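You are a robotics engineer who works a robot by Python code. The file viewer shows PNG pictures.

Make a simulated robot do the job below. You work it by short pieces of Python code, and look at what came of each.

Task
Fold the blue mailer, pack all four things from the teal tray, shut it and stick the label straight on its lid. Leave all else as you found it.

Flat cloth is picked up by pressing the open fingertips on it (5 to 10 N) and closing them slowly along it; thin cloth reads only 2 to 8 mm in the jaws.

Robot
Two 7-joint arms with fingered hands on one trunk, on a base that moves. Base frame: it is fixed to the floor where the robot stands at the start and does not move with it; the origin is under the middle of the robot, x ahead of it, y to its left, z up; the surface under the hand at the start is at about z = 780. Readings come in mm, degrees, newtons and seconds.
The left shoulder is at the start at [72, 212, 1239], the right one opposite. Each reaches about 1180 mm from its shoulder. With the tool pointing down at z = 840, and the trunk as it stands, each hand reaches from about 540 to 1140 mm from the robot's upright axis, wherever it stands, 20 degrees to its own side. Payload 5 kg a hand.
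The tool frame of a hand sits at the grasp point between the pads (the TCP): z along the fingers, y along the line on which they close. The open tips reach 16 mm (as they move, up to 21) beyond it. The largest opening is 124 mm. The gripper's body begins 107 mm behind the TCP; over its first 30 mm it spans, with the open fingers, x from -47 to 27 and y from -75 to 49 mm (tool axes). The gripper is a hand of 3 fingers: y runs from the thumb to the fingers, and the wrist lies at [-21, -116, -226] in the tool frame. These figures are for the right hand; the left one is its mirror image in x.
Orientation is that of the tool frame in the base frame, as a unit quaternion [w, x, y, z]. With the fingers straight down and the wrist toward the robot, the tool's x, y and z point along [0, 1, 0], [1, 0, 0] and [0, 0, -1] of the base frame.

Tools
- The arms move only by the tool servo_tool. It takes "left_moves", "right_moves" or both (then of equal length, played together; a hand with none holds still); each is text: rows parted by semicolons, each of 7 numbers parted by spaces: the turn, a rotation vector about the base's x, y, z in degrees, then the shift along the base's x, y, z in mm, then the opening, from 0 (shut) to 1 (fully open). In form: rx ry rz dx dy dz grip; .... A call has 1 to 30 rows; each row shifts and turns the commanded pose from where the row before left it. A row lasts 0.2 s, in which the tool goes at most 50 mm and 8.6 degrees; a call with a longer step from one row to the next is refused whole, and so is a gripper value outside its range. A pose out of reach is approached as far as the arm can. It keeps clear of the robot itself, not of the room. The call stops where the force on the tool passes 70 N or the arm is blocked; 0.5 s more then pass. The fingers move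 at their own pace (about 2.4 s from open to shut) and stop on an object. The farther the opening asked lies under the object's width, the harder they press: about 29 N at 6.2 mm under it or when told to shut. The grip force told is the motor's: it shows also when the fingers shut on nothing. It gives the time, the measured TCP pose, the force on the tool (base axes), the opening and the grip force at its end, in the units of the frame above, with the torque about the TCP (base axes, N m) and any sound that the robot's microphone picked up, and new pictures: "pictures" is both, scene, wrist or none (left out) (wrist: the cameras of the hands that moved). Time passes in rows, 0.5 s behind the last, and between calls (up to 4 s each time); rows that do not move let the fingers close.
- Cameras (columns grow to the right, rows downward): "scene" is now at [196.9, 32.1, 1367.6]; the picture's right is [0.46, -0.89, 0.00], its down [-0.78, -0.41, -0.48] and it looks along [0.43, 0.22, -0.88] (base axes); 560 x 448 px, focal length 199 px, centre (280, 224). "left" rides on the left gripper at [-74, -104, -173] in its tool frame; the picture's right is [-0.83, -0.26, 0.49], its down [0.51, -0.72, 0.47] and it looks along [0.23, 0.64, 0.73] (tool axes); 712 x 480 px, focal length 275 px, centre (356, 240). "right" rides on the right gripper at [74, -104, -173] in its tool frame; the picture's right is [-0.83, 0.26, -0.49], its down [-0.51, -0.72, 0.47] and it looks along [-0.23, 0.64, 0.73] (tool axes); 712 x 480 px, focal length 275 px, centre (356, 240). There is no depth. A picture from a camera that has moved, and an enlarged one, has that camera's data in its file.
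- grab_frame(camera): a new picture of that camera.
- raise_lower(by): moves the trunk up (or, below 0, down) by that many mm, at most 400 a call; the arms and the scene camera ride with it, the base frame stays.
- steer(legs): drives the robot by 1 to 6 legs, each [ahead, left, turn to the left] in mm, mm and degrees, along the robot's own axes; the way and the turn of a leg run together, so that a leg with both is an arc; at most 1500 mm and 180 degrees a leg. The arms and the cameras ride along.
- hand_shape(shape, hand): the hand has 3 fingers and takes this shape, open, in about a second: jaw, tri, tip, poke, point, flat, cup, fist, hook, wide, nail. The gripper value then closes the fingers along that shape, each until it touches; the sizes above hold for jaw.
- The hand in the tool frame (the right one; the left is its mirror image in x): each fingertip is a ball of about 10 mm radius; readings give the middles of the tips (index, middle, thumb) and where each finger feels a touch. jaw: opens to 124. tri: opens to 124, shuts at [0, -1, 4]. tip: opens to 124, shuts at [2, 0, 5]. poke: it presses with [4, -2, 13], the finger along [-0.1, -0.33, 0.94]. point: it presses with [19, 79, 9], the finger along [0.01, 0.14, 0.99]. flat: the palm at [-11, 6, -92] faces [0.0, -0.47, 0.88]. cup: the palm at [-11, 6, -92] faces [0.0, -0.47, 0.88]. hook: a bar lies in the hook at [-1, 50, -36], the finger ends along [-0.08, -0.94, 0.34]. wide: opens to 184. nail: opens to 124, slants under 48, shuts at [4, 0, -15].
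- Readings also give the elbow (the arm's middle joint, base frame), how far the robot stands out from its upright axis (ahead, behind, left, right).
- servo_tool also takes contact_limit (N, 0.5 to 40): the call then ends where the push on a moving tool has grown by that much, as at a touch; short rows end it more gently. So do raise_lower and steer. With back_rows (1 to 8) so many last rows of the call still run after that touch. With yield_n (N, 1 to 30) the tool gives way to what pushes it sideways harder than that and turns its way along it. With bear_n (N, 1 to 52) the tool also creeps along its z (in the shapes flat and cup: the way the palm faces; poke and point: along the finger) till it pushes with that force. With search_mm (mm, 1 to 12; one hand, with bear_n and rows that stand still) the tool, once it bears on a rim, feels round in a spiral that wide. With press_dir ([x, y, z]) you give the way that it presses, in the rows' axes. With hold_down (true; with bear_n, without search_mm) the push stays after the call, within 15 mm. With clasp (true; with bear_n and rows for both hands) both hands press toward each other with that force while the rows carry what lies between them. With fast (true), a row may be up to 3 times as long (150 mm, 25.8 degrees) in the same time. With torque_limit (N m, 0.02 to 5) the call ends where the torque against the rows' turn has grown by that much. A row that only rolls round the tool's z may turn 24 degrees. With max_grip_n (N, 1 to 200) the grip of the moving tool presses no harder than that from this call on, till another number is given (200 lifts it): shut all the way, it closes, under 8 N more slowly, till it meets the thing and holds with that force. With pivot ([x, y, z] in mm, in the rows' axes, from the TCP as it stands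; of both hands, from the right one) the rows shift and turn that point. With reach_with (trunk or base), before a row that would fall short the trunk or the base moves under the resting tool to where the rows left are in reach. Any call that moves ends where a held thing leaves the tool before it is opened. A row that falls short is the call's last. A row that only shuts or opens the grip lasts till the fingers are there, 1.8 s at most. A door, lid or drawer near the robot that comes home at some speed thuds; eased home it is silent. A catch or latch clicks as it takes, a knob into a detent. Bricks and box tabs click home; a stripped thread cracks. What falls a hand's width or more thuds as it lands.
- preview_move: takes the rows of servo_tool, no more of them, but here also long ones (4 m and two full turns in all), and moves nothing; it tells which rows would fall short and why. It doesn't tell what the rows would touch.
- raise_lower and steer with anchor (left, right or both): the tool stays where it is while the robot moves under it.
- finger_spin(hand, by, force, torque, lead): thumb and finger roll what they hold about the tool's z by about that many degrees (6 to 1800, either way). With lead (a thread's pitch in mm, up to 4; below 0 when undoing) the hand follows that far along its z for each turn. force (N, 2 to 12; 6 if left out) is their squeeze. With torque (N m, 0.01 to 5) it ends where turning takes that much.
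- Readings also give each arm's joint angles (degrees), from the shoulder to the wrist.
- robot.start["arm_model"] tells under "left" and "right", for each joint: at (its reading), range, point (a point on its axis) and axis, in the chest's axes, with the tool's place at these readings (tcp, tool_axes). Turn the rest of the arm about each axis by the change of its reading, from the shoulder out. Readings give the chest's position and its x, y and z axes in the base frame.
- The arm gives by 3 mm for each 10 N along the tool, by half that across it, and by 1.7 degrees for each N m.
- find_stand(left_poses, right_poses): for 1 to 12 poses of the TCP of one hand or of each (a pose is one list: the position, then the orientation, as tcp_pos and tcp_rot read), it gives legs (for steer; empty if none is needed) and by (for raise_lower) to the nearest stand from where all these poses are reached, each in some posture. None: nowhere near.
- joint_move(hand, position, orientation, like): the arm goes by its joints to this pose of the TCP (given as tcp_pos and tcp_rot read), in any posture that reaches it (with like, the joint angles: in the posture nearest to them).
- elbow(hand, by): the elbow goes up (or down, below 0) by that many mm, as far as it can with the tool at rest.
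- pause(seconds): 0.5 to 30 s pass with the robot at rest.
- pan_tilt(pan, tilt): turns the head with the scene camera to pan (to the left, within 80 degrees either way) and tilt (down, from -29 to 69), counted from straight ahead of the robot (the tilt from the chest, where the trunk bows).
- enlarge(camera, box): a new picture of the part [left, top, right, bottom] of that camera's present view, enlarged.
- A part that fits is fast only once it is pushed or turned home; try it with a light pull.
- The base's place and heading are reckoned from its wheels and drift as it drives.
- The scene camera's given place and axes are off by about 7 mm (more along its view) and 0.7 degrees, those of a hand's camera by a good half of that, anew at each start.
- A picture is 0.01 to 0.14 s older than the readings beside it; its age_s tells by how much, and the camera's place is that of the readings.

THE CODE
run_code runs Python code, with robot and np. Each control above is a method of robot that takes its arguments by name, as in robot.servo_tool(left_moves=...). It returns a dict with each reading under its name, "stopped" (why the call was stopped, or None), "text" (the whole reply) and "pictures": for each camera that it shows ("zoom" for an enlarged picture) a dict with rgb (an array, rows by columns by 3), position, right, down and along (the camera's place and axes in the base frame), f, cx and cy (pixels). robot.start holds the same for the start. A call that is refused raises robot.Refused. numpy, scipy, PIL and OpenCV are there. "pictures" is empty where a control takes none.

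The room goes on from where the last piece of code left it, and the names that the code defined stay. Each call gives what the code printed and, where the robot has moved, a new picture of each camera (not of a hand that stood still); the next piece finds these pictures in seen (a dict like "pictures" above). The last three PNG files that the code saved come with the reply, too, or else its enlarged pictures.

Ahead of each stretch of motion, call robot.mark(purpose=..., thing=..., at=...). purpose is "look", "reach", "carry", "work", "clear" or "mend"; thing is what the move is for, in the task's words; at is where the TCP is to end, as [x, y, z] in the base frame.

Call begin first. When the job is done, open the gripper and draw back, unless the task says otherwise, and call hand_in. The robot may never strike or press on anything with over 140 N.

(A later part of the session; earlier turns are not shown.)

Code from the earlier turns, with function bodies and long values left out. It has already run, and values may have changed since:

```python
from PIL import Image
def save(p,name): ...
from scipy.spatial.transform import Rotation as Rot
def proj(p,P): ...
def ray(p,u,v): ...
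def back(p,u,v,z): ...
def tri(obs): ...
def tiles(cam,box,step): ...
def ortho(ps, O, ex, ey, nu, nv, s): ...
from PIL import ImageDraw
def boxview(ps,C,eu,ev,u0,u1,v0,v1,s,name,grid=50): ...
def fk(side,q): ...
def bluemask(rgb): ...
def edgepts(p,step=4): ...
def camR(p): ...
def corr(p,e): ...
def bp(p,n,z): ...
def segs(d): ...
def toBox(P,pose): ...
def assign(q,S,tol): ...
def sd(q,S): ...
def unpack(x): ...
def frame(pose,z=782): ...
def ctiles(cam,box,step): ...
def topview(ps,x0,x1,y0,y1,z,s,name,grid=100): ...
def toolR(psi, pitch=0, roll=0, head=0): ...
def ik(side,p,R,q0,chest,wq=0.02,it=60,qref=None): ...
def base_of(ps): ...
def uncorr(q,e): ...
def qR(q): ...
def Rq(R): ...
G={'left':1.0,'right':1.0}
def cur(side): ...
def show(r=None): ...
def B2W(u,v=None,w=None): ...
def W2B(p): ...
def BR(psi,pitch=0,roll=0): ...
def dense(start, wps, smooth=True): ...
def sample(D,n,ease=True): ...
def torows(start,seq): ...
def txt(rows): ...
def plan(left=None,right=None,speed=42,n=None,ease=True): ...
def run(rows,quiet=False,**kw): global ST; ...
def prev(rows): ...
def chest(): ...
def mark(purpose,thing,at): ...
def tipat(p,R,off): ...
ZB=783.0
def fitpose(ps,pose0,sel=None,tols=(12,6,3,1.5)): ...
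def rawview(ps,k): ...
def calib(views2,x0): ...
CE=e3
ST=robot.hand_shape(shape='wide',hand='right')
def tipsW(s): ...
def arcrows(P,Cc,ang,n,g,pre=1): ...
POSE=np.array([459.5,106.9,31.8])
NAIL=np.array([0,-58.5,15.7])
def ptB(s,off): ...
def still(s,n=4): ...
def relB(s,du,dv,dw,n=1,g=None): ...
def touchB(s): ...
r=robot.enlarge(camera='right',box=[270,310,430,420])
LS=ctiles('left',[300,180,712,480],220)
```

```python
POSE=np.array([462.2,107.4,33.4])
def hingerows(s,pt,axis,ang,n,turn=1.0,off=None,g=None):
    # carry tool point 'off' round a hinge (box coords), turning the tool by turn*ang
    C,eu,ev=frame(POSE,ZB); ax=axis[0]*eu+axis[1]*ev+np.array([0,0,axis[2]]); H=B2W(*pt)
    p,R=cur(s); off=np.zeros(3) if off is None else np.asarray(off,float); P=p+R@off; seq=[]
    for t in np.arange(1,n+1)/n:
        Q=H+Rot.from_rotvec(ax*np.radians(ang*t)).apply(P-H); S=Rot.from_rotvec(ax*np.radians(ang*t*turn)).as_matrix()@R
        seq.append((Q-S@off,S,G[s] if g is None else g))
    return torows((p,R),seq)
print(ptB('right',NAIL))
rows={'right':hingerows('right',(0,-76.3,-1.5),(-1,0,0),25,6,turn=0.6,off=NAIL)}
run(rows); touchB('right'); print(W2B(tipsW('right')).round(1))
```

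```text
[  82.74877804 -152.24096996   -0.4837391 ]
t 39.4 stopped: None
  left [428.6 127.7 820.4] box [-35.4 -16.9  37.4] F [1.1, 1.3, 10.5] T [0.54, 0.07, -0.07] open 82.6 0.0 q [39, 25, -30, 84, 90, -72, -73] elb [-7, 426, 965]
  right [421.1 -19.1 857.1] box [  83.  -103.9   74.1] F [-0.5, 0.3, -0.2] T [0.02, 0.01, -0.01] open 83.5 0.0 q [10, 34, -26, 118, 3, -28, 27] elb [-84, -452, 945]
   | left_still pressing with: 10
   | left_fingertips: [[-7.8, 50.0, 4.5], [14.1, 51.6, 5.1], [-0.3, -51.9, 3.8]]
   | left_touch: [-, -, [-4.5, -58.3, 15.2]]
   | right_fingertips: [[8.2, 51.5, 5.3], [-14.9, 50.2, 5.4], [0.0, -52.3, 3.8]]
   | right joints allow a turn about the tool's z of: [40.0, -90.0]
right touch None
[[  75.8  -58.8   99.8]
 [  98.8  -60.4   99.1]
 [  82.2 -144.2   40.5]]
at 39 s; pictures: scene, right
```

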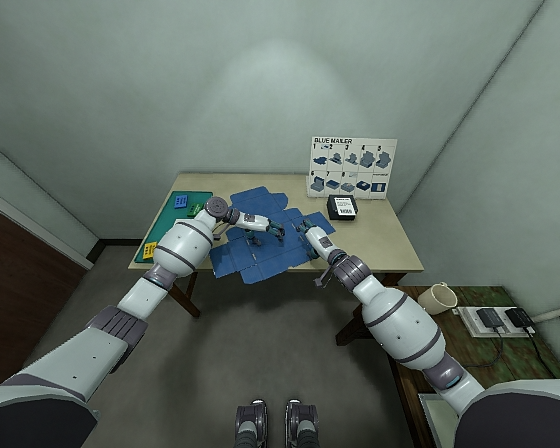

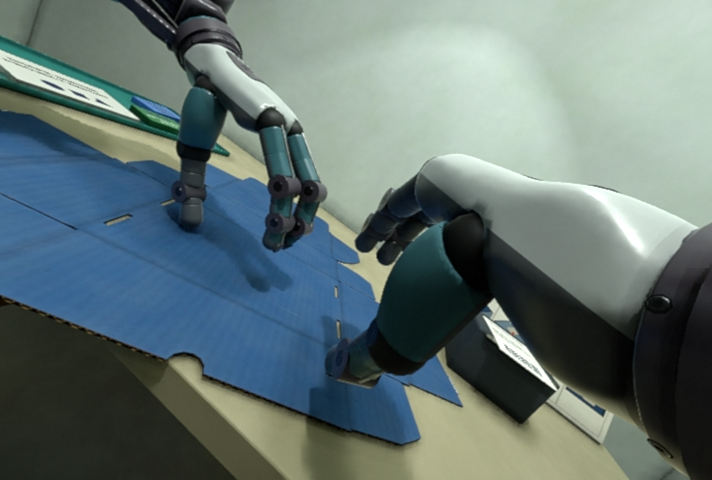

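```python
LS=ctiles('left',[300,180,712,480],220); p1=fitpose(LS,POSE)
TB=ctiles('scene',[195,180,345,290],70); p2=fitpose(TB,POSE); POSE=(p1+p2)/2
E1,E2=np.array([243,664,780.]),np.array([413,-515,780.])
a,b=W2B(E1),W2B(E2)
for u in (-110,-90,-70): print(u,'table edge v',np.interp(u,[a[0],b[0]],[a[1],b[1]]))
def th(op): return np.array([0,-(op/2+10.5),4.3 if op<100 else 2])
def wp(u,v,w,R,op,full=184,off=None): return (tipat(B2W(u,v,w),R,th(op) if off is None else off),R,op/full)
Rn=BR(0,50)
Rw=[wp(40,-180,42,BR(0,42),75),wp(-60,-182,25,Rn,70),wp(-90,-176,-10,Rn,70),wp(-92,-165,-24,Rn,70),wp(-92,-139,-25,Rn,70)]
mark('mend','front wall of the blue mailer',Rw[-1][0])
rows=plan(None,Rw,speed=35); prev(rows); run(rows); print(W2B(tipsW('right')).round(1))
```

```text
pose [462.32 104.86  33.51] 228 0.18
pose [462.13 109.55  33.29] 355 0.38
-110 table edge v -100.23127763426757
-90 table edge v -109.63901242881391
-70 table edge v -119.04674722336028
9 rows: every row is in reach
right fingertips at the last pose, as now bent (base frame): [[344.0, 148.0, 832.0], [357.0, 129.0, 832.0], [292.0, 105.0, 754.0]]
t 42.3 stopped: None
  left [428.3 127.1 821.1] box [-35.3 -17.4  38.1] F [2.2, 3.3, 10.9] T [0.56, 0.08, -0.1] open 81.0 0.0 q [39, 25, -30, 84, 90, -72, -73] elb [-7, 426, 965]
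  right [319.  120.6 795.5] box [ -90.  -112.2   12.5] F [0.0, 0.7, 0.1] T [0.03, 0.02, 0.0] open 70.9 0.1 q [-4, 9, -24, 110, -17, -3, 18] elb [-239, -282, 893]
   | left_still pressing with: 10
   | left_fingertips: [[-7.8, 50.0, 4.5], [14.1, 51.6, 5.1], [0.3, -51.3, 3.2]]
   | left_touch: [-, -, [-5.1, -58.4, 14.0]]
   | right_fingertips: [[8.5, 45.0, 4.2], [-15.0, 45.3, 4.5], [0.6, -45.5, 3.7]]
   | right joints allow a turn about the tool's z of: [0.0, -300.0]
[[ -98.5  -79.9   44.1]
 [ -75.   -79.4   44.1]
 [ -90.7 -138.8  -24.6]]
at 42 s; pictures: scene, right, 273_zoom.png, 274_zoom.png, 275_zoom.png
```

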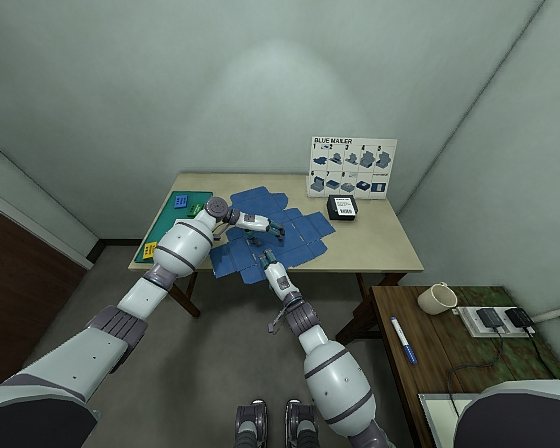

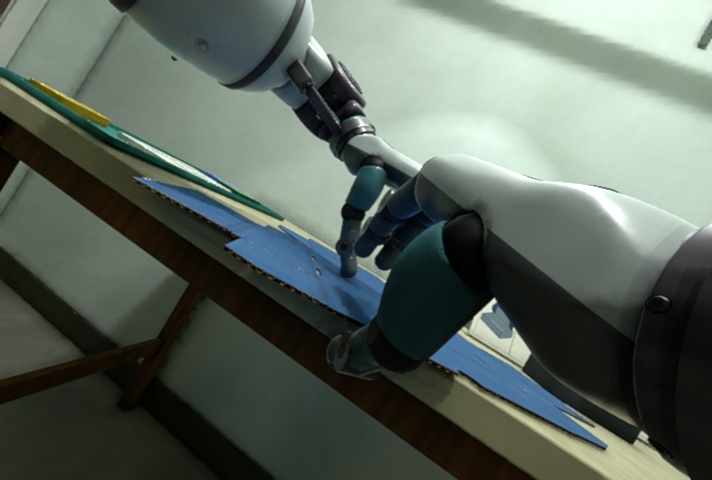

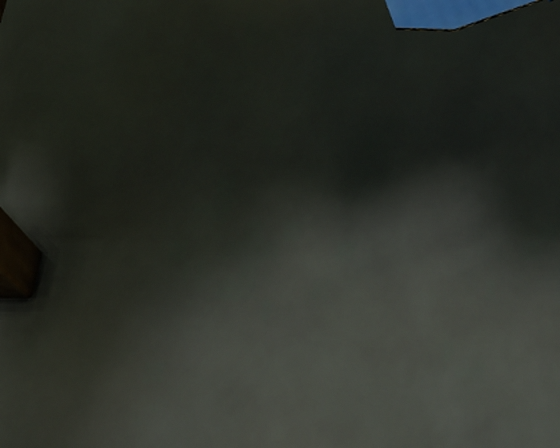

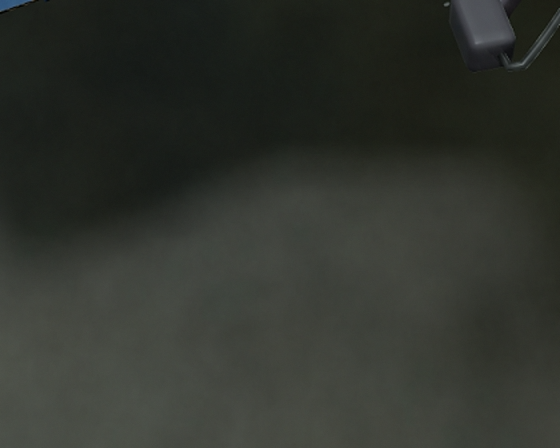

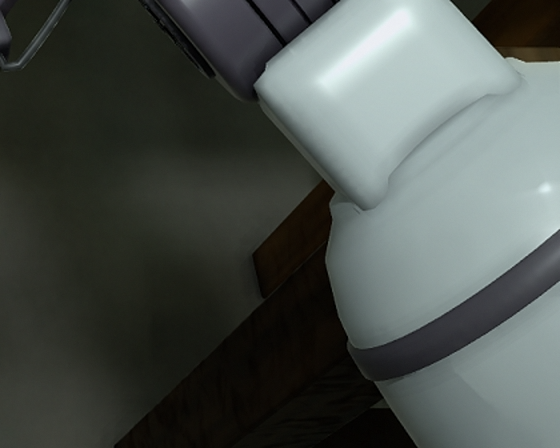

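```python
HV=76.3
def fwall(theta,u,r=55,op=0,dp=0,sh=0):
    t=np.radians(theta); R=BR(0,90-theta+dp)
    return (tipat(B2W(u,-HV-r*np.cos(t),-1.5+r*np.sin(t)),R,[0,sh,4.5]),R,op/184)
Rw=[wp(-90,-138,0,BR(0,45),60),fwall(55,-90,op=40)]
mark('work','front wall of the blue mailer',Rw[-1][0])
rows=plan(None,Rw,speed=20); run(rows); print(W2B(tipsW('right')).round(1))
r=robot.pause(seconds=1); print(r['right_wrist_force'],r.get('right_mean force'),r['right_ft_torque'])
r=robot.enlarge(camera='scene',box=[215,200,335,296]); save(r['pictures']['zoom'],'a.png')
```

```text
t 44.1 stopped: None
  left [429.  127.5 821.5] box [-35.2 -16.6  38.5] F [0.6, 2.1, 9.4] T [0.46, 0.02, -0.11] open 83.5 0.1 q [39, 25, -30, 84, 90, -72, -73] elb [-9, 428, 966]
  right [318.4 120.9 831.8] box [ -90.6 -112.5   48.8] F [-2.3, -2.7, -3.0] T [0.0, 0.01, 0.0] open 38.8 0.0 q [2, 15, -31, 120, -12, -32, 19] elb [-176, -315, 888]
   | left_still pressing with: 10
   | left_fingertips: [[-7.8, 50.0, 4.5], [14.1, 51.6, 5.1], [-0.7, -51.4, 3.7]]
   | left_touch: [-, -, [-4.6, -58.1, 14.3]]
   | right_fingertips: [[8.0, 13.5, 0.3], [-15.3, 24.0, 2.2], [0.2, -22.1, 0.5]]
   | right_touch: [-, -, [1.4, -15.5, -0.8]]
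   | right joints allow a turn about the tool's z of: [10.0, -300.0]
[[ -98.6 -101.3   56.3]
 [ -75.3  -91.7   60.9]
 [ -90.8 -130.3   35.6]]
[-2.5, -0.4, -1.7] [-0.78, -0.6, -1.49] [0.03, 0.0, 0.01]
at 46 s; pictures: scene, right, a.png
```

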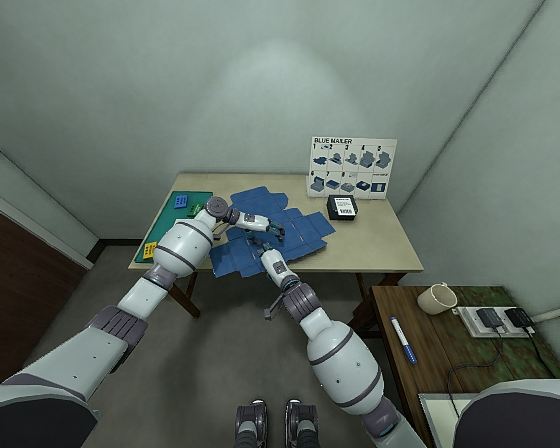

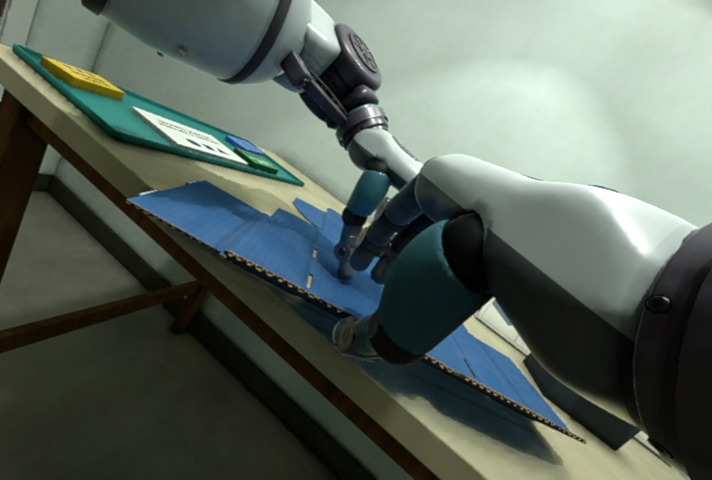

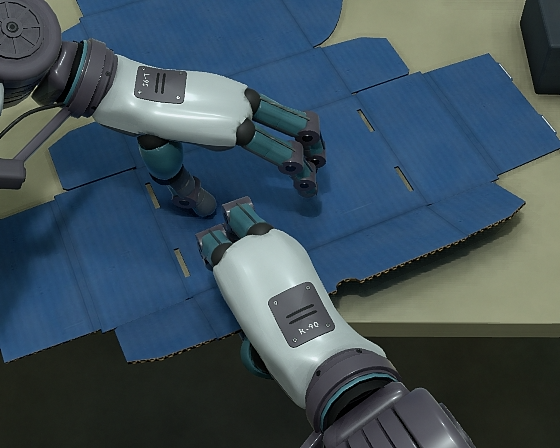

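```python
ST=r if 'right_tcp_pos' in r else ST
mark('work','front wall of the blue mailer',cur('right')[0])
run({'right':relB('right',0,0,0,1,g=0)})
touchB('right'); print(W2B(tipsW('right')).round(1))
POSE_A=POSE.copy(); POSE_N=np.array([371,90,8.3])
def wall_path(thetas,fr,u=-90,r=55):
    global POSE
    keep=POSE.copy(); out=[]
    for t,f in zip(thetas,fr):
        POSE=POSE_A+f*(POSE_N-POSE_A); out.append(fwall(t,u,r))
    POSE=keep; return out
W1=wall_path([65,75,85,95,105,113,113,105,95,90,90],[0,0,0,0,0,0,.1,.3,.55,.8,1])
q=ST['right_joint angles']
for p,R,g in W1:
    q,err,pts=ik('right',p,R,q,chest()); print(p.round(),q.round(),round(err,1),pts[3].round())
prev(plan(None,W1,speed=35))
```

```text
t 48.4 stopped: None
  left [429.1 126.6 820.3] box [-34.4 -17.   37.3] F [2.6, 3.6, 10.7] T [0.62, 0.03, -0.15] open 83.5 0.1 q [39, 25, -30, 84, 90, -72, -73] elb [-9, 428, 966]
  right [318.1 121.6 831.8] box [ -91.4 -112.4   48.8] F [-3.0, -2.5, 1.3] T [0.1, -0.07, -0.01] open 1.8 29.1 q [2, 15, -31, 120, -12, -32, 19] elb [-176, -315, 888]
   | left_mean force: [2.07, 2.46, 9.83]
   | left_still pressing with: 10
   | left_fingertips: [[-7.8, 50.0, 4.5], [14.1, 51.6, 5.1], [-0.2, -52.4, 3.9]]
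   | left_touch: [-, -, [-4.9, -58.8, 14.9]]
   | right_mean force: [-1.5, -1.03, -1.12]
   | right_fingertips: [[9.1, -1.6, 1.9], [-14.5, -1.8, 2.1], [-0.4, -19.1, 2.2]]
   | right_touch: [[8.9, -9.1, 4.6], [-14.5, -8.7, 4.5], [-0.4, -13.2, 0.3]]
   | right joints allow a turn about the tool's z of: [10.0, -300.0]
right touch [[8.9, -9.1, 4.6], [-14.5, -8.7, 4.5], [-0.4, -13.2, 0.3]]
   -> [-100.3 -117.2   39.8]
   -> [ -76.9 -117.    40.1]
   -> [ -91. -123.   41.]
[[-100.4 -112.6   46.3]
 [ -76.8 -112.7   46.1]
 [ -91.  -126.8   36. ]]
[328. 127. 835.] [  9.  15. -34. 121.  -5. -49.  18.] 0.1 [-124. -312.  883.]
[336. 132. 839.] [ 16.  14. -35. 120.  -0. -63.  16.] 0.1 [ -75. -290.  882.]
[345. 137. 841.] [ 22.  11. -35. 117.   4. -76.  15.] 0.1 [ -28. -261.  886.]
[353. 143. 841.] [ 28.   8. -35. 112.   8. -87.  14.] 0.1 [  15. -229.  896.]
[362. 149. 839.] [ 33.   5. -35. 105.  11. -97.  14.] 0.1 [  55. -199.  911.]
[368. 153. 836.] [  38.    3.  -36.   99.   14. -103.   14.] 0.0 [  86. -178.  926.]
[361. 155. 836.] [  37.    3.  -36.  100.   13. -103.   17.] 0.0 [  80. -176.  923.]
[341. 156. 839.] [ 31.   4. -36. 108.   6. -99.  21.] 0.0 [  37. -190.  903.]
[315. 159. 841.] [ 24.   5. -39. 115.  -5. -92.  28.] 0.1 [ -17. -207.  886.]
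[294. 163. 841.] [ 20.   5. -42. 118. -14. -90.  35.] 0.0 [ -51. -207.  878.]
[283. 168. 841.] [ 19.   3. -43. 118. -19. -92.  39.] 0.0 [ -66. -192.  876.]
17 rows: every row is in reach
right fingertips at the last pose, as now bent (base frame): [[280.0, 177.0, 838.0], [284.0, 153.0, 837.0], [265.0, 166.0, 838.0]]
at 49 s; pictures: scene, right
```

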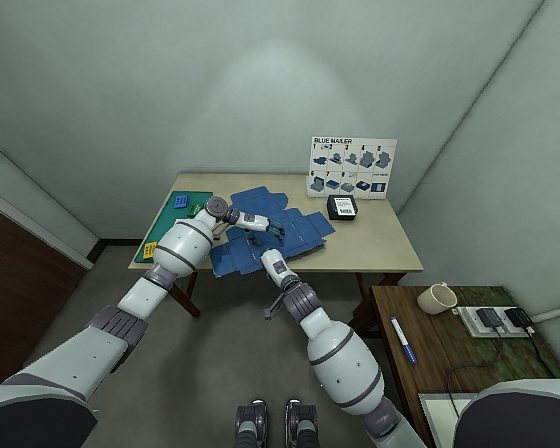

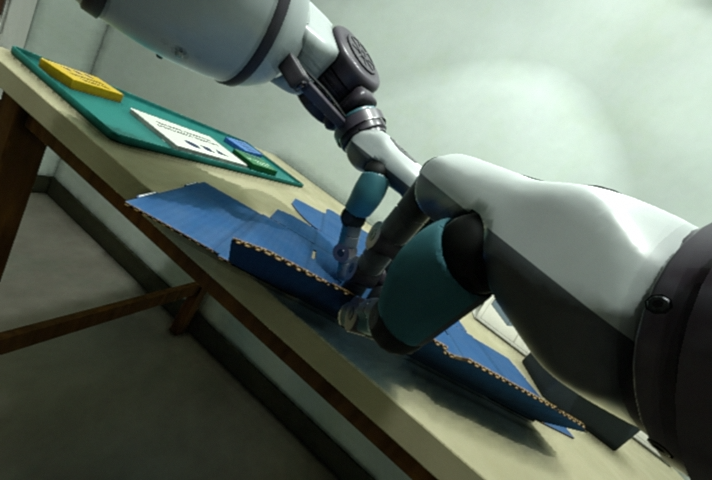

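```python
def mirror(poly): return [(-a,b) for a,b in poly]
PAN={}
def addp(name,parent,hp,ax,poly): PAN[name]=dict(parent=parent,hp=np.array([*hp,-1.5]),ax=np.array(ax,float),poly=np.array([(a,b,-1.5) for a,b in poly]))
addp('base',None,(0,0),(1,0,0),[(-120.3,-76.3),(120.3,-76.3),(120.3,76.3),(-120.3,76.3)])
addp('F','base',(0,-76.3),(-1,0,0),[(-117.3,-76.3),(117.3,-76.3),(117.3,-153.8),(11,-153.8),(0,-143),(-11,-153.8),(-117.3,-153.8)])
addp('B','base',(0,76.3),(1,0,0),[(-117.3,76.3),(117.3,76.3),(117.3,154),(-117.3,154)])
addp('lid','B',(0,154),(1,0,0),[(-109.5,154),(109.5,154),(109.5,303),(-109.5,303)])
addp('tuck','lid',(0,303),(1,0,0),[(-104.3,303),(104.3,303),(104.3,354),(98,369),(84,374.5),(-84,374.5),(-98,369),(-104.3,354)])
for s,n in ((1,'R'),(-1,'L')):
    m=(lambda p:p) if s>0 else mirror
    ear=[(117.3,80),(185,80),(189,84),(189,136),(164,149),(117.3,152)]
    addp('eB'+n,'B',(s*117.3,0),(0,-s,0),m(ear))
    addp('eF'+n,'F',(s*117.3,0),(0,-s,0),m([(a,-b) for a,b in ear]))
    addp('o'+n,'base',(s*120.3,0),(0,-s,0),m([(120.3,-77.3),(198.5,-77.3),(198.5,77.3),(120.3,77.3)]))
    addp('s'+n,'o'+n,(s*198.5,0),(0,-s,0),m([(198.5,-73.3),(205,-73.3),(205,73.3),(198.5,73.3)]))
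    addp('i'+n,'s'+n,(s*205,0),(0,-s,0),m([(205,-73.3),(280.5,-70.4),(280.5,-55),(283.5,-54),(283.5,-26),(280.5,-25),(280.5,25),(283.5,26),(283.5,54),(280.5,55),(280.5,70.4),(205,73.3)]))
    addp('f'+n,'lid',(s*109.5,0),(0,-s,0),m([(109.5,157),(122,159),(136,167),(152,183),(165,200),(177.6,220),(177.6,272),(109.5,296)]))
ANG={k:0.0 for k in PAN}
def ptf(name,ang):
    P=PAN[name]
    if P['parent'] is None:
        t=ang.get('tilt'); 
        return (np.eye(3),np.zeros(3)) if t is None else t
    R0,t0=ptf(P['parent'],ang); R=Rot.from_rotvec(P['ax']*np.radians(ang[name])).as_matrix()
    return R0@R, R0@(P['hp']-R@P['hp'])+t0
def ppt(name,uv,ang=None,h=-1.5):
    R,t=ptf(name,ang or ANG); return R@np.array([uv[0],uv[1],h])+t
def ppoly(name,ang=None):
    R,t=ptf(name,ang or ANG); return PAN[name]['poly']@R.T+t
def B2Wn(P):
    C,eu,ev=frame(POSE,ZB); return C+np.asarray(P)@np.array([eu,ev,[0,0,1]])
def overlay(p,name,ang=None,scale=1.5,only=None,draw=True):
    im=Image.fromarray(p['rgb']); im=im.resize((int(im.width*scale),int(im.height*scale)),Image.BICUBIC); d=ImageDraw.Draw(im)
    for k in (only or PAN):
        if not draw: break
        W=B2Wn(ppoly(k,ang))
        if (((W-p['position'])@p['along'])<20).any(): continue
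        uv=proj(p,W)*scale; d.line([tuple(x) for x in np.r_[uv,uv[:1]]],fill=(255,230,0),width=1)
    im.save(name)
def zoom(cam,box): return corr(robot.enlarge(camera=cam,box=[int(b) for b in box])['pictures']['zoom'],CE[cam])
def grab(cam): return corr(robot.grab_frame(camera=cam)['pictures'][cam],CE[cam])
ANG['F']=44
zs=zoom('scene',[215,200,335,296]); overlay(zs,'a.png')
zr=zoom('right',[110,150,620,480]); overlay(zr,'b.png')
zl=grab('left'); overlay(zl,'c.png')
```

```text
at 49 s; pictures: a.png, b.png, c.png
```

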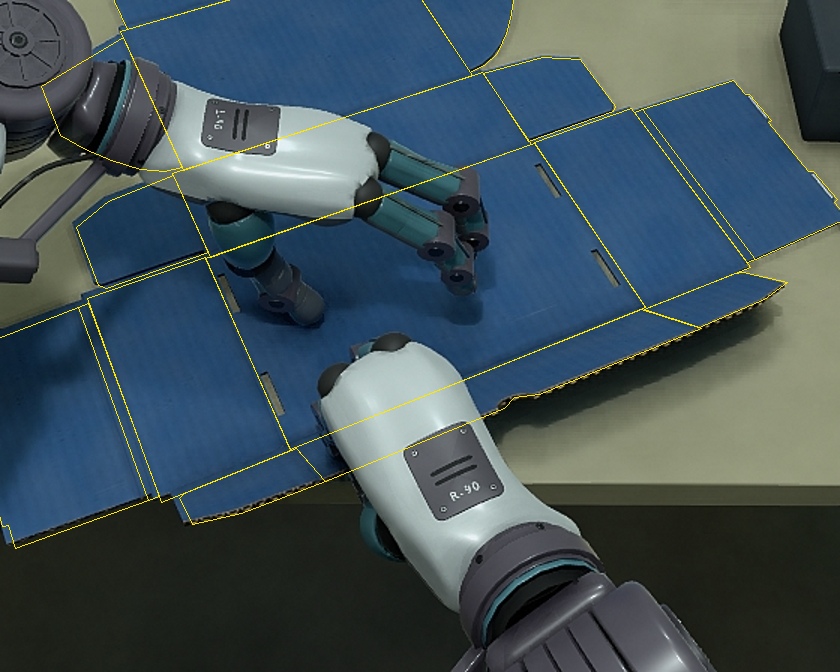

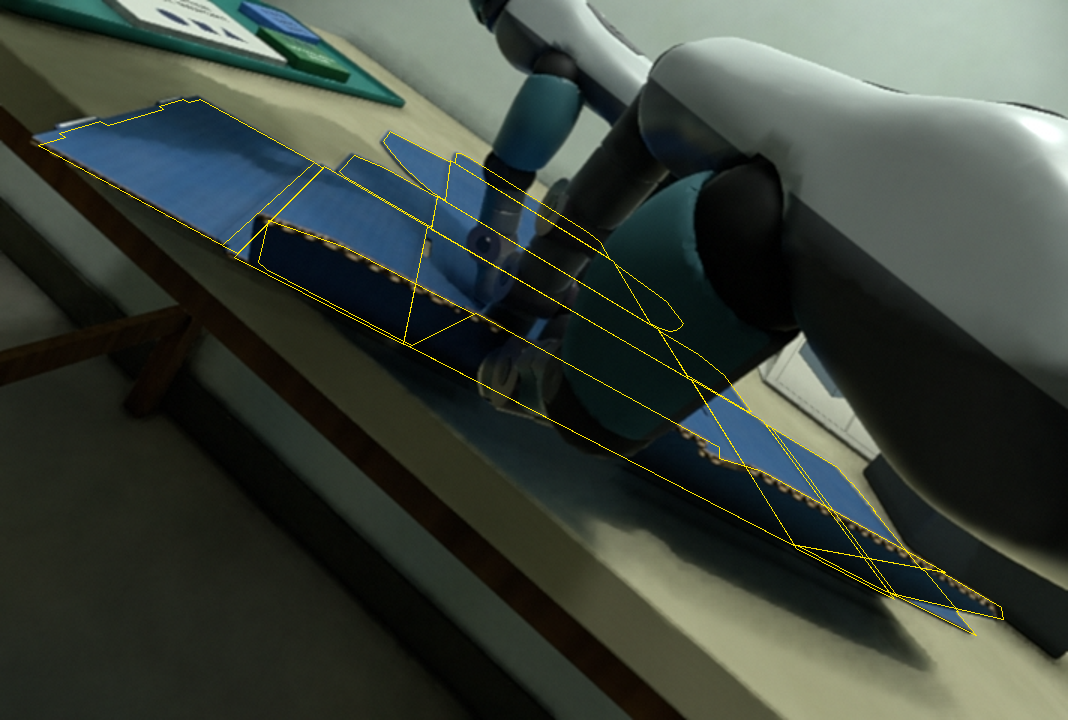

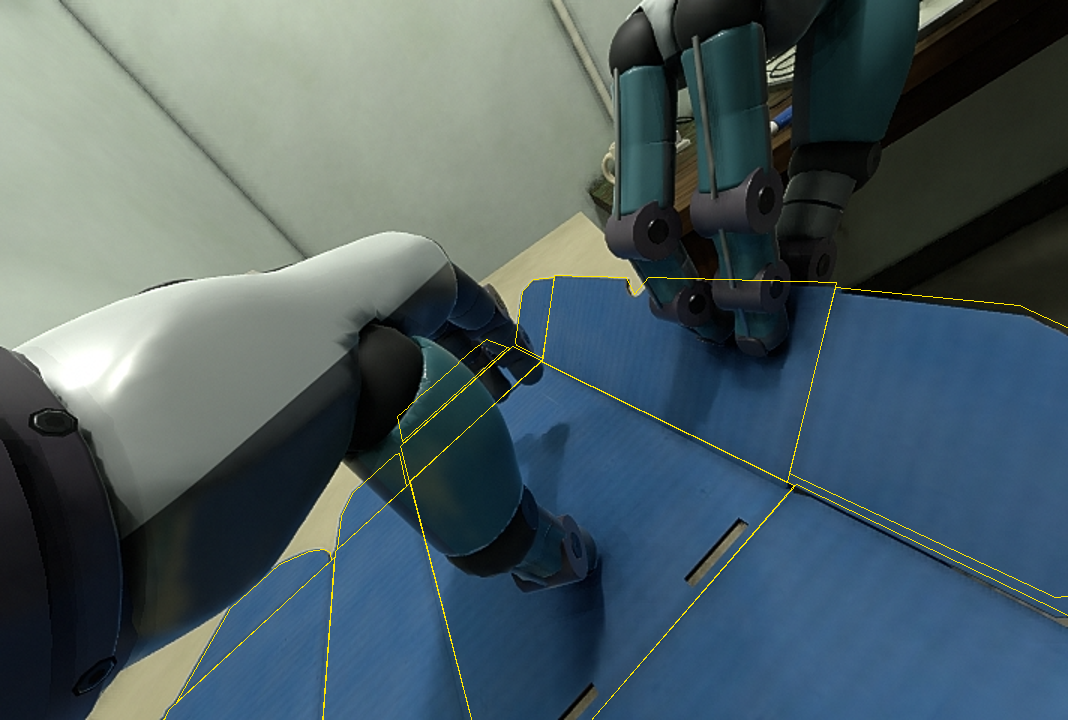

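```python
PINCH=np.array([0,-10.5,2.0])
rr=hingerows('right',(0,-76.3,-1.5),(-1,0,0),68,14,off=PINCH)
POSE=POSE_N; RLs=BR(-60,35); Lst=wp(-200,290,95,RLs,100,124); POSE=POSE_A.copy()
p,R=cur('left')
Lw=[(p+[12,16,40],R,0.66),(p+[70,70,80],R,0.7),Lst]
rl=plan(Lw,None,n=9)['left']
rl=np.r_[np.array([[0,0,0,0,0,0,0.66]]*5),rl]
rr=np.r_[rr,np.zeros((len(rl)-len(rr),7))]
rows={'left':rl,'right':rr}; prev(rows)
mark('work','front wall of the blue mailer',B2W(-90,-50,58))
run(rows); touchB('right'); print(W2B(tipsW('right')).round(1))
ANG['F']=112
zs=zoom('scene',[205,190,335,294]); overlay(zs,'a.png')
zr=grab('right'); overlay(zr,'b.png')
```

```text
14 rows: every row is in reach
left fingertips at the last pose, as now bent (base frame): [[679.0, 252.0, 935.0], [697.0, 266.0, 936.0], [633.0, 322.0, 876.0]]
right fingertips at the last pose, as now bent (base frame): [[369.0, 166.0, 833.0], [383.0, 146.0, 831.0], [363.0, 151.0, 842.0]]
t 52.7 stopped: None
  left [657.1 291.7 910.6] box [-46.8 264.2 127.6] F [0.1, 0.5, -0.3] T [-0.01, 0.01, -0.05] open 100.1 0.1 q [54, 20, -17, 56, 95, -61, -76] elb [98, 420, 1032]
  right [379.4 162.2 836.9] box [-91.5 -38.9  53.9] F [1.5, 0.8, 6.6] T [0.12, -0.1, -0.06] open 0.0 28.9 q [54, 11, -54, 89, 37, -101, 29] elb [194, -220, 1004]
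   | left_fingertips: [[-8.1, 59.0, 5.1], [16.0, 59.6, 5.3], [0.3, -60.9, 3.9]]
   | right_fingertips: [[8.5, -3.4, 3.3], [-17.0, -1.9, 3.1], [0.5, -19.8, 3.4]]
   | right_touch: [[8.2, -8.7, 4.1], [-19.6, -7.8, 9.1], [0.3, -14.6, -3.2]]
   | left joints allow a turn about the tool's z of: [50.0, -100.0]
   | right joints allow a turn about the tool's z of: [130.0, -120.0]
right touch [[8.2, -8.7, 4.1], [-19.6, -7.8, 9.1], [0.3, -14.6, -3.2]]
   -> [-99.7 -48.4  55.2]
   -> [-71.9 -50.3  50.5]
   -> [-91.8 -49.4  64.5]
[[-100.   -43.5   53. ]
 [ -74.5  -42.1   52.3]
 [ -92.   -57.4   61.8]]
at 53 s; pictures: scene, right, left, a.png, b.png
```

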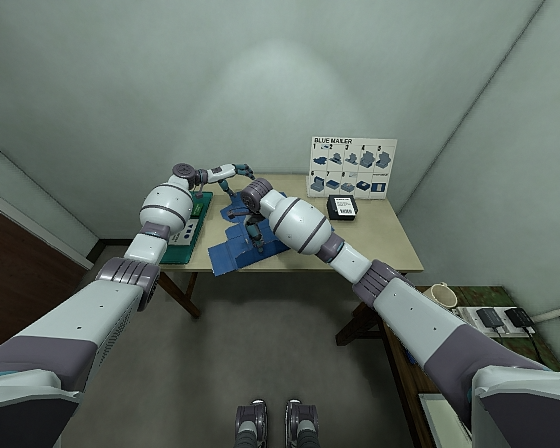

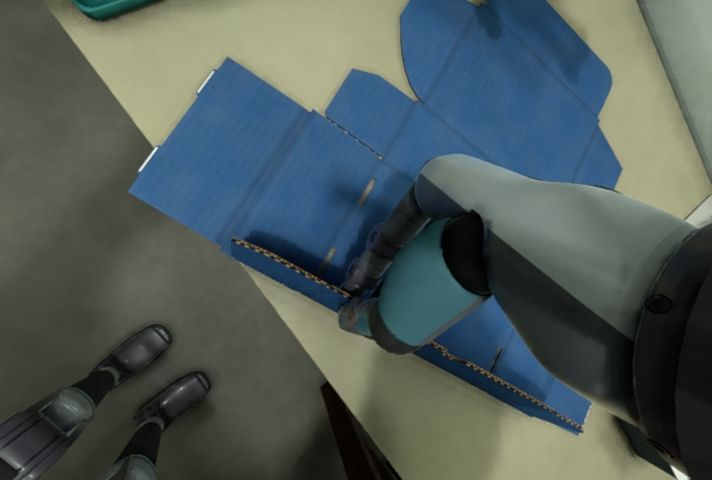

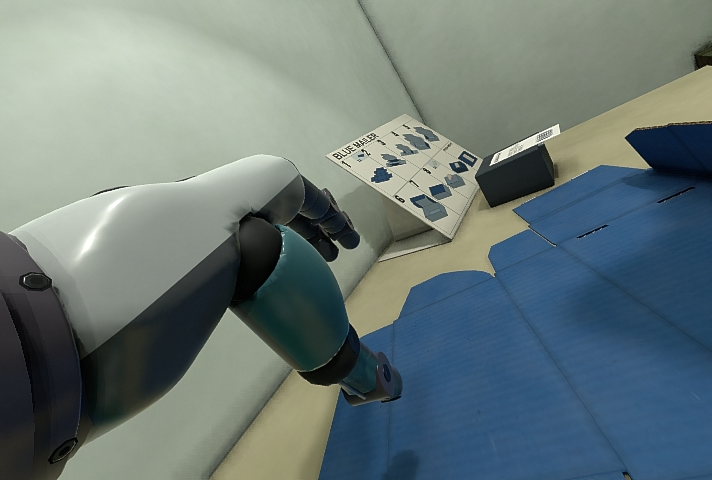

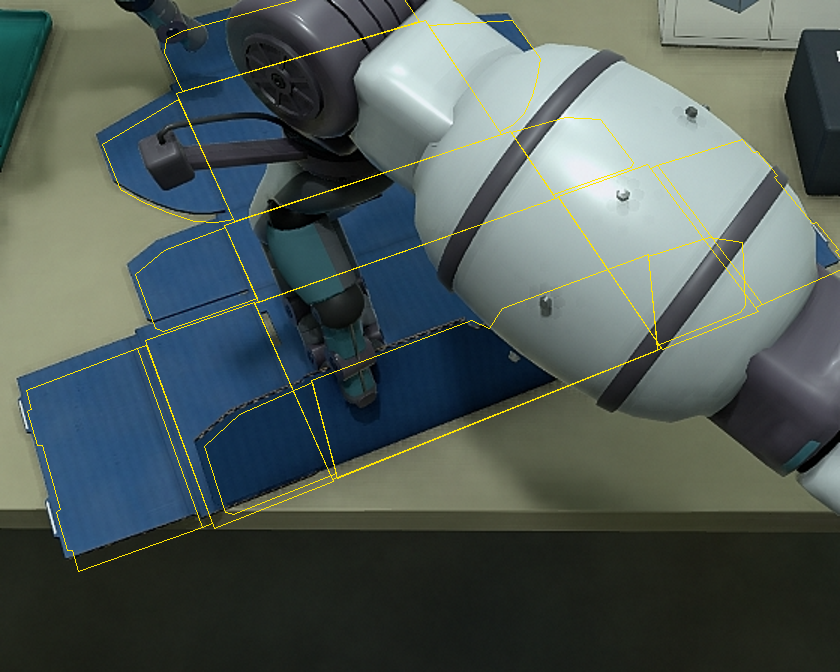

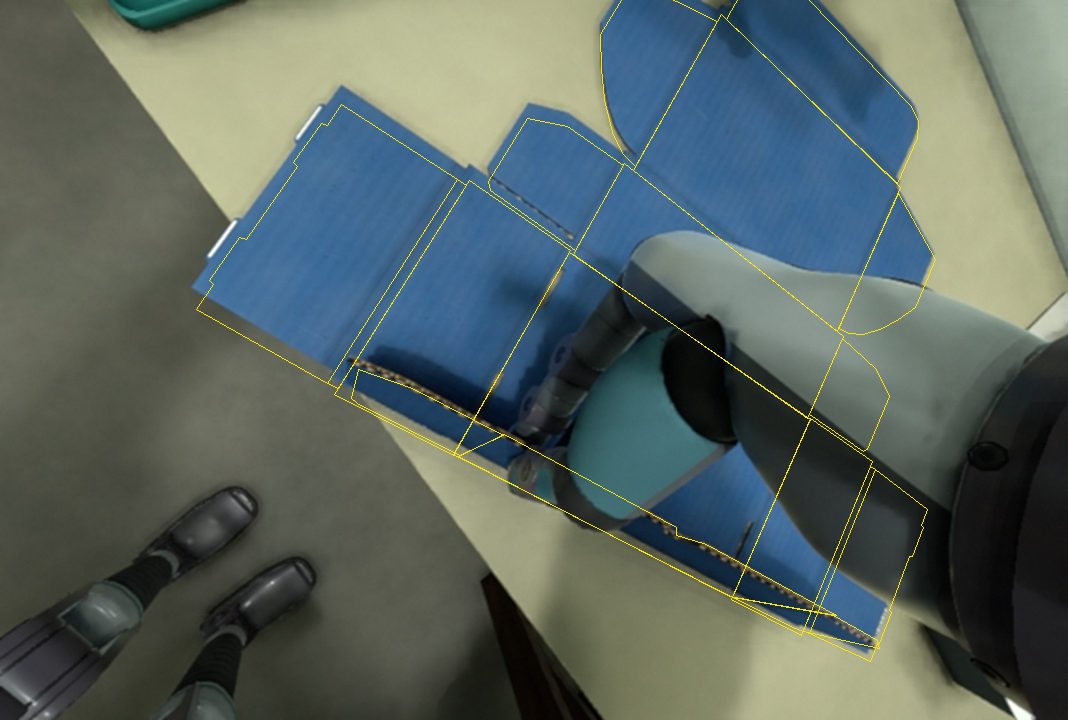

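```python
RS=ctiles('right',[120,0,640,300],260)
p1=fitpose(RS,POSE,sel=lambda s:s[:,1].min()>-80)
p2=fitpose(RS,POSE,sel=lambda s:s[:,1].min()>200)
p3=fitpose(RS,POSE,sel=lambda s:s[:,1].min()>-80 and s[:,1].max()<100)
LS=ctiles('left',[300,150,712,480],220); p4=fitpose(LS,POSE,sel=lambda s:s[:,1].min()>-80)
```

```text
pose [461.22 114.48  32.12] 270 0.41
pose [458.71 117.95  32.46] 135 0.24
pose [463.59 115.59  32.71] 154 0.23
pose [469.83 112.15  32.55] 300 0.66
at 53 s; pictures: 306_zoom.png, 307_zoom.png, 308_zoom.png
```

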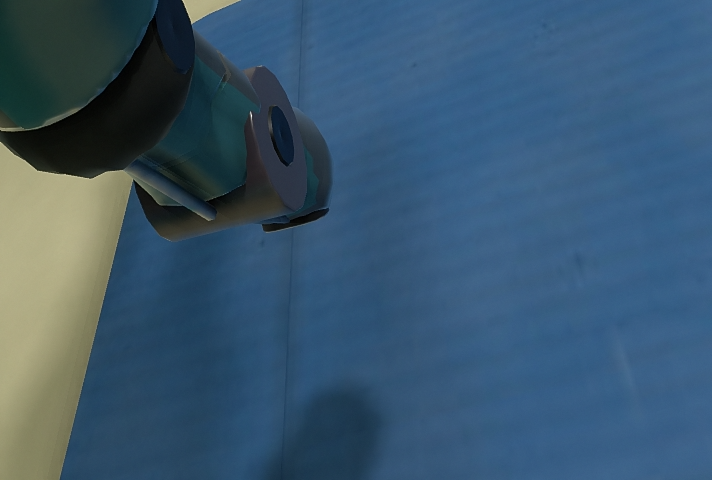

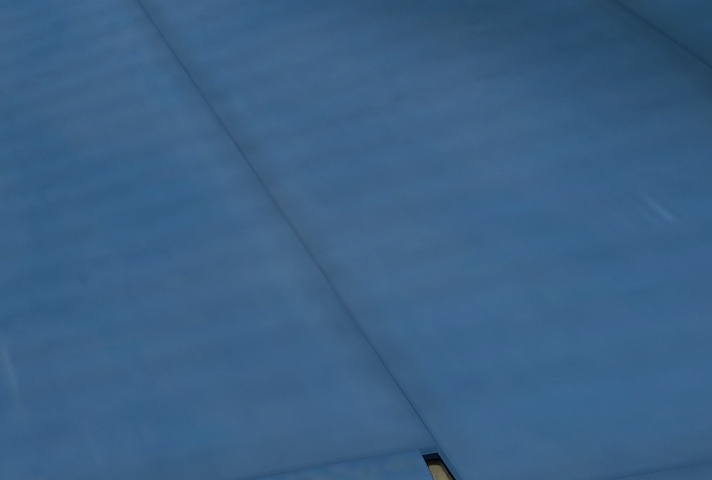

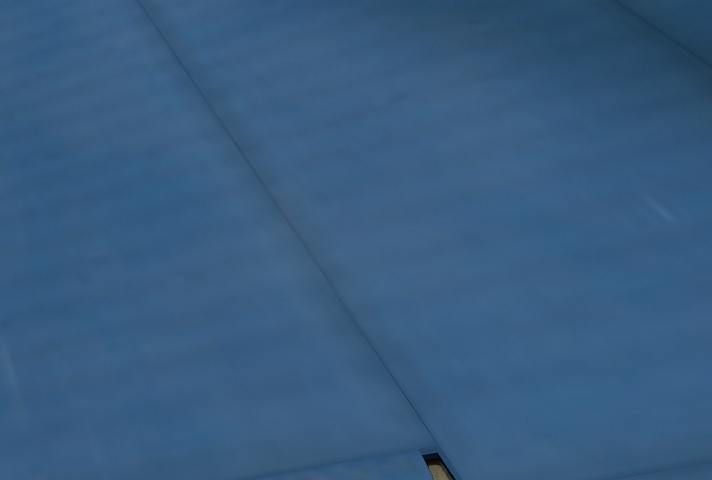

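```python
POSE=np.array([464.5,114,32.5]); POSE_A=POSE.copy()
def Tbox(pose):
    C,eu,ev=frame(pose,ZB); T=np.eye(4); T[:3,:3]=np.array([eu,ev,[0,0,1]]).T; T[:3,3]=C; return T
def Trot(pt,ax,ang):
    T=np.eye(4); R=Rot.from_rotvec(np.array(ax,float)*np.radians(ang)).as_matrix(); T[:3,:3]=R; T[:3,3]=np.array(pt)-R@np.array(pt,float); return T
def Ttr(d): T=np.eye(4); T[:3,3]=d; return T
def Tcur(s): p,R=cur(s); T=np.eye(4); T[:3,:3]=R; T[:3,3]=p; return T
def Tw(T,g): return (T[:3,3].copy(),T[:3,:3].copy(),g)
HB=np.linalg.inv(Tbox(POSE))@Tcur('right')
W1=[]
for f,a,l in [(.1,-8,3),(.3,-16,4),(.5,-20,4),(.75,-20,4),(1,-20,4)]:
    W1.append(Tw(Tbox(POSE_A+f*(POSE_N-POSE_A))@Ttr([0,0,l])@Trot([0,-76.3,-1.5],[-1,0,0],a)@HB,0))
rows=plan(None,W1,speed=22); prev(rows)
mark('carry','blue mailer',W1[-1][0])
POSE=POSE_N.copy()
run(rows); touchB('right')
RS=ctiles('right',[120,0,640,300],260)
p1=fitpose(RS,POSE,sel=lambda s:s[:,1].min()>-80)
LS=ctiles('left',[300,150,712,480],220); p4=fitpose(LS,POSE,sel=lambda s:s[:,1].min()>-80)
ANG['F']=92
zs=zoom('scene',[195,185,345,305]); overlay(zs,'a.png')
zr=grab('right'); overlay(zr,'b.png'); overlay(grab('left'),'c.png')
```

```text
11 rows: every row is in reach
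right fingertips at the last pose, as now bent (base frame): [[286.0, 171.0, 842.0], [291.0, 147.0, 842.0], [270.0, 161.0, 846.0]]
t 55.1 stopped: None
  left [657.2 291.7 910.2] box [-158.3  312.3  127.2] F [-0.1, -1.0, 0.3] T [0.0, 0.02, -0.02] open 100.1 0.0 q [54, 20, -17, 56, 95, -61, -76] elb [98, 420, 1032]
  right [291.6 164.8 844. ] box [-85.5 -67.8  61. ] F [0.4, 0.8, 0.2] T [0.04, -0.15, 0.1] open 0.0 29.2 q [43, 16, -59, 114, 13, -102, 62] elb [121, -276, 956]
   | left_fingertips: [[-8.1, 59.0, 5.1], [16.0, 59.6, 5.3], [0.3, -60.9, 3.9]]
   | right_fingertips: [[8.3, -4.1, 1.5], [-15.2, -0.7, 2.9], [-1.1, -20.0, 3.6]]
   | right_touch: [[8.4, -9.9, 4.0], [-16.9, -7.2, 6.5], [-0.6, -13.4, -1.0]]
   | right joints allow a turn about the tool's z of: [20.0, -250.0]
right touch [[8.4, -9.9, 4.0], [-16.9, -7.2, 6.5], [-0.6, -13.4, -1.0]]
   -> [-93.7 -78.5  59.3]
   -> [-68.4 -75.9  56.3]
   -> [-84.6 -80.6  64.9]
pose [372.41  97.39  14.43] 122 0.4
pose [333.48 265.42  14.86] 71 0.49
at 55 s; pictures: scene, right, a.png, b.png, c.png
```

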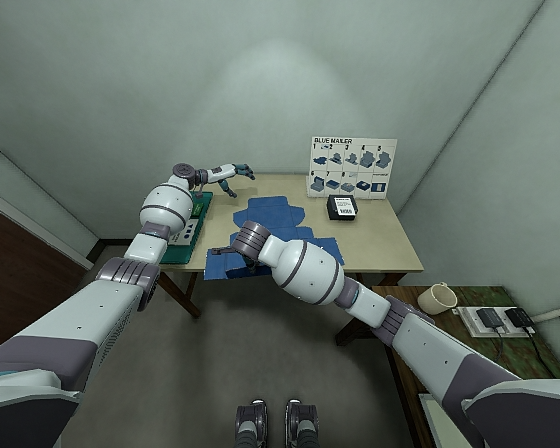

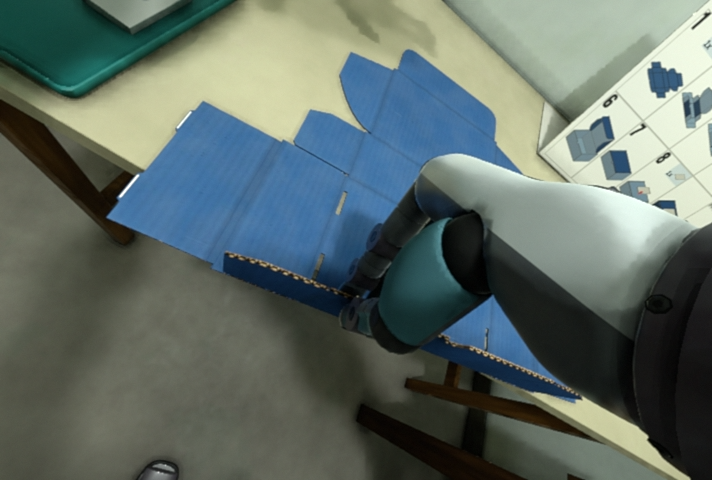

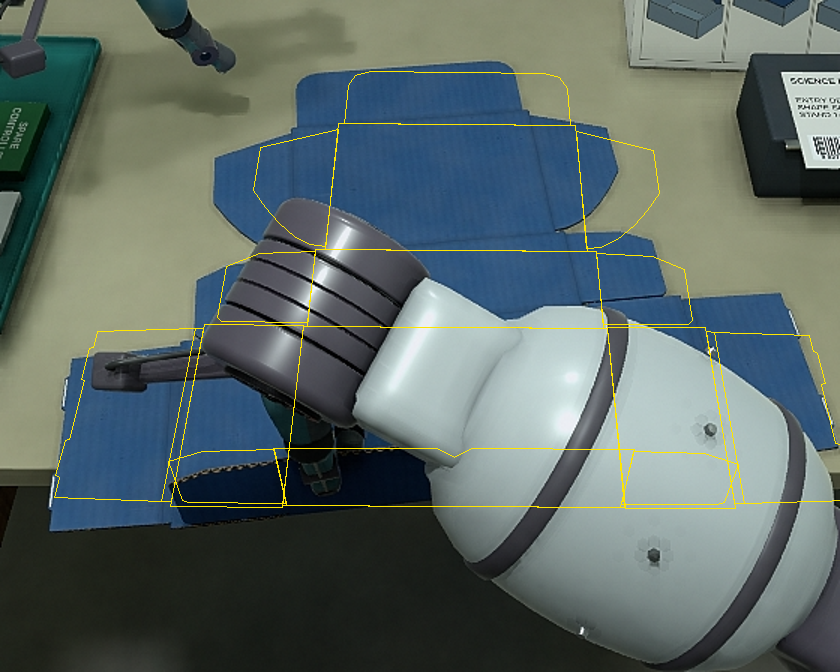

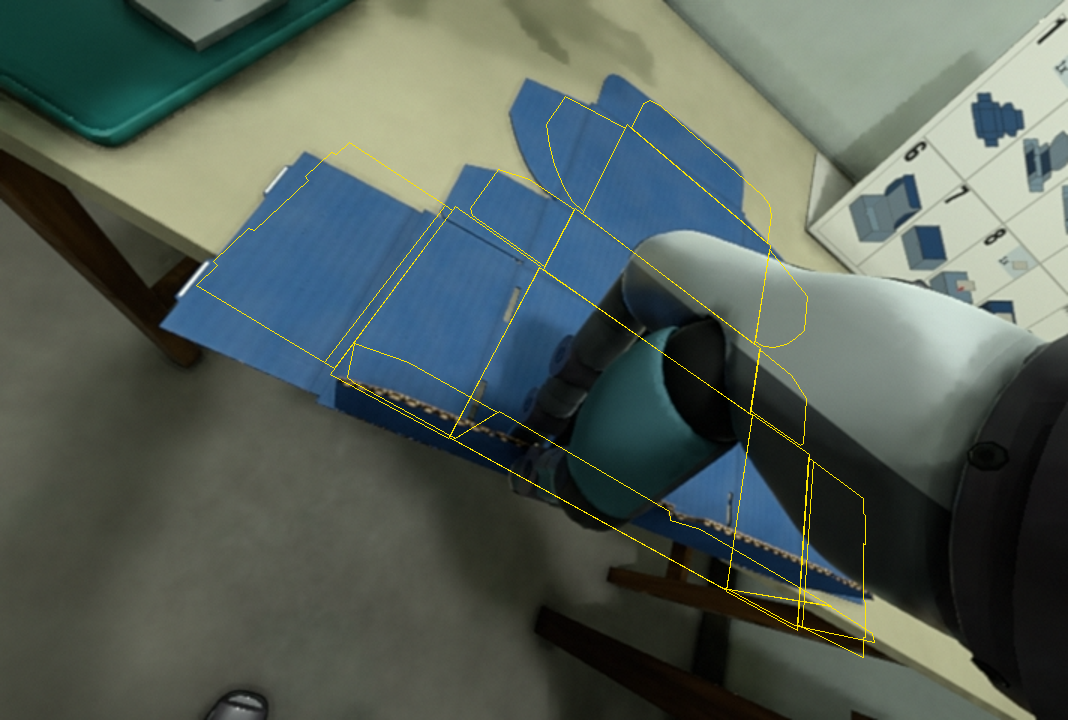

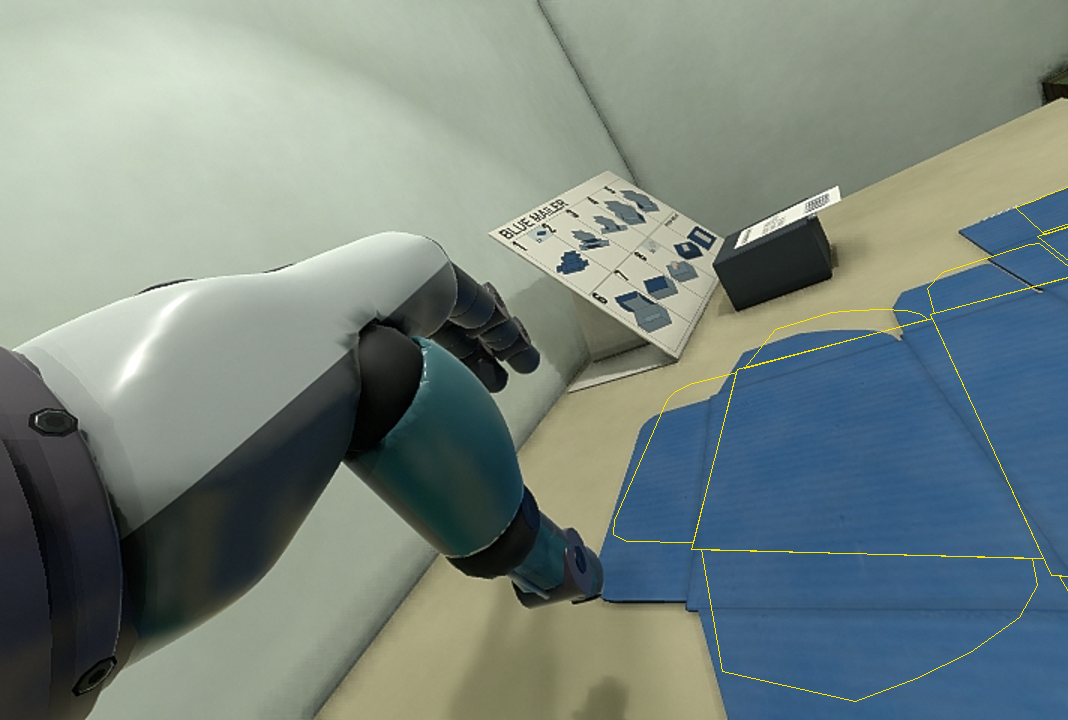

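```python
POSE=np.array([372.4,97.4,14.5]); POSE_A=POSE.copy()
HB=np.linalg.inv(Tbox(POSE))@Tcur('right')
pp=ptB('right',PINCH); print(pp)
def rollT(f): return Tbox(POSE_A)@Trot(pp,[0,0,1],-6.5*min(1,f*1.5))@Trot([260,0,-3],[0,1,0],9.5*f)@HB
W1=[Tw(rollT(f),0) for f in (.33,.66,1)]
mark('work','blue mailer',W1[-1][0])
run(plan(None,W1,speed=14)); touchB('right')
T=Tbox(POSE_A)@Trot(pp,[0,0,1],-6); POSE=np.array([T[0,3],T[1,3],8.5]); print(POSE)
Tt=Trot([260,0,-3],[0,1,0],9.5); ANG['tilt']=(Tt[:3,:3],Tt[:3,3])
zs=zoom('scene',[195,185,345,305]); overlay(zs,'a.png')
zr=grab('right'); overlay(zr,'b.png'); zl=grab('left'); overlay(zl,'c.png')
```

```text
[-86.41757635 -71.99192724  61.37790355]
t 57.0 stopped: None
  left [657.2 291.7 910.2] box [-116.8  324.4  127.2] F [-0.5, -0.3, 0.7] T [0.0, 0.01, -0.05] open 100.1 0.0 q [54, 21, -17, 56, 95, -61, -75] elb [97, 418, 1029]
  right [293.  146.4 899.6] box [-67.3 -64.6 116.6] F [-0.3, 0.4, -0.6] T [-0.08, -0.14, 0.05] open 0.0 28.7 q [40, 18, -51, 121, 18, -103, 67] elb [113, -295, 951]
   | left_fingertips: [[-8.1, 59.0, 5.1], [16.0, 59.6, 5.3], [0.3, -60.9, 3.9]]
   | right_fingertips: [[7.3, -5.1, 3.4], [-15.2, -0.7, 2.9], [-0.8, -18.6, 2.8]]
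   | right_touch: [[8.9, -10.7, 3.9], [-16.3, -8.3, 4.6], [-0.1, -13.0, 0.1]]
   | right joints allow a turn about the tool's z of: [20.0, -250.0]
right touch [[8.9, -10.7, 3.9], [-16.3, -8.3, 4.6], [-0.1, -13.0, 0.1]]
   -> [-78.4 -73.8 116.8]
   -> [-53.8 -76.8 111.6]
   -> [-69.4 -77.1 119.6]
[365.03844155  88.21236408   8.5       ]
at 57 s; pictures: scene, right, a.png, b.png, c.png
```

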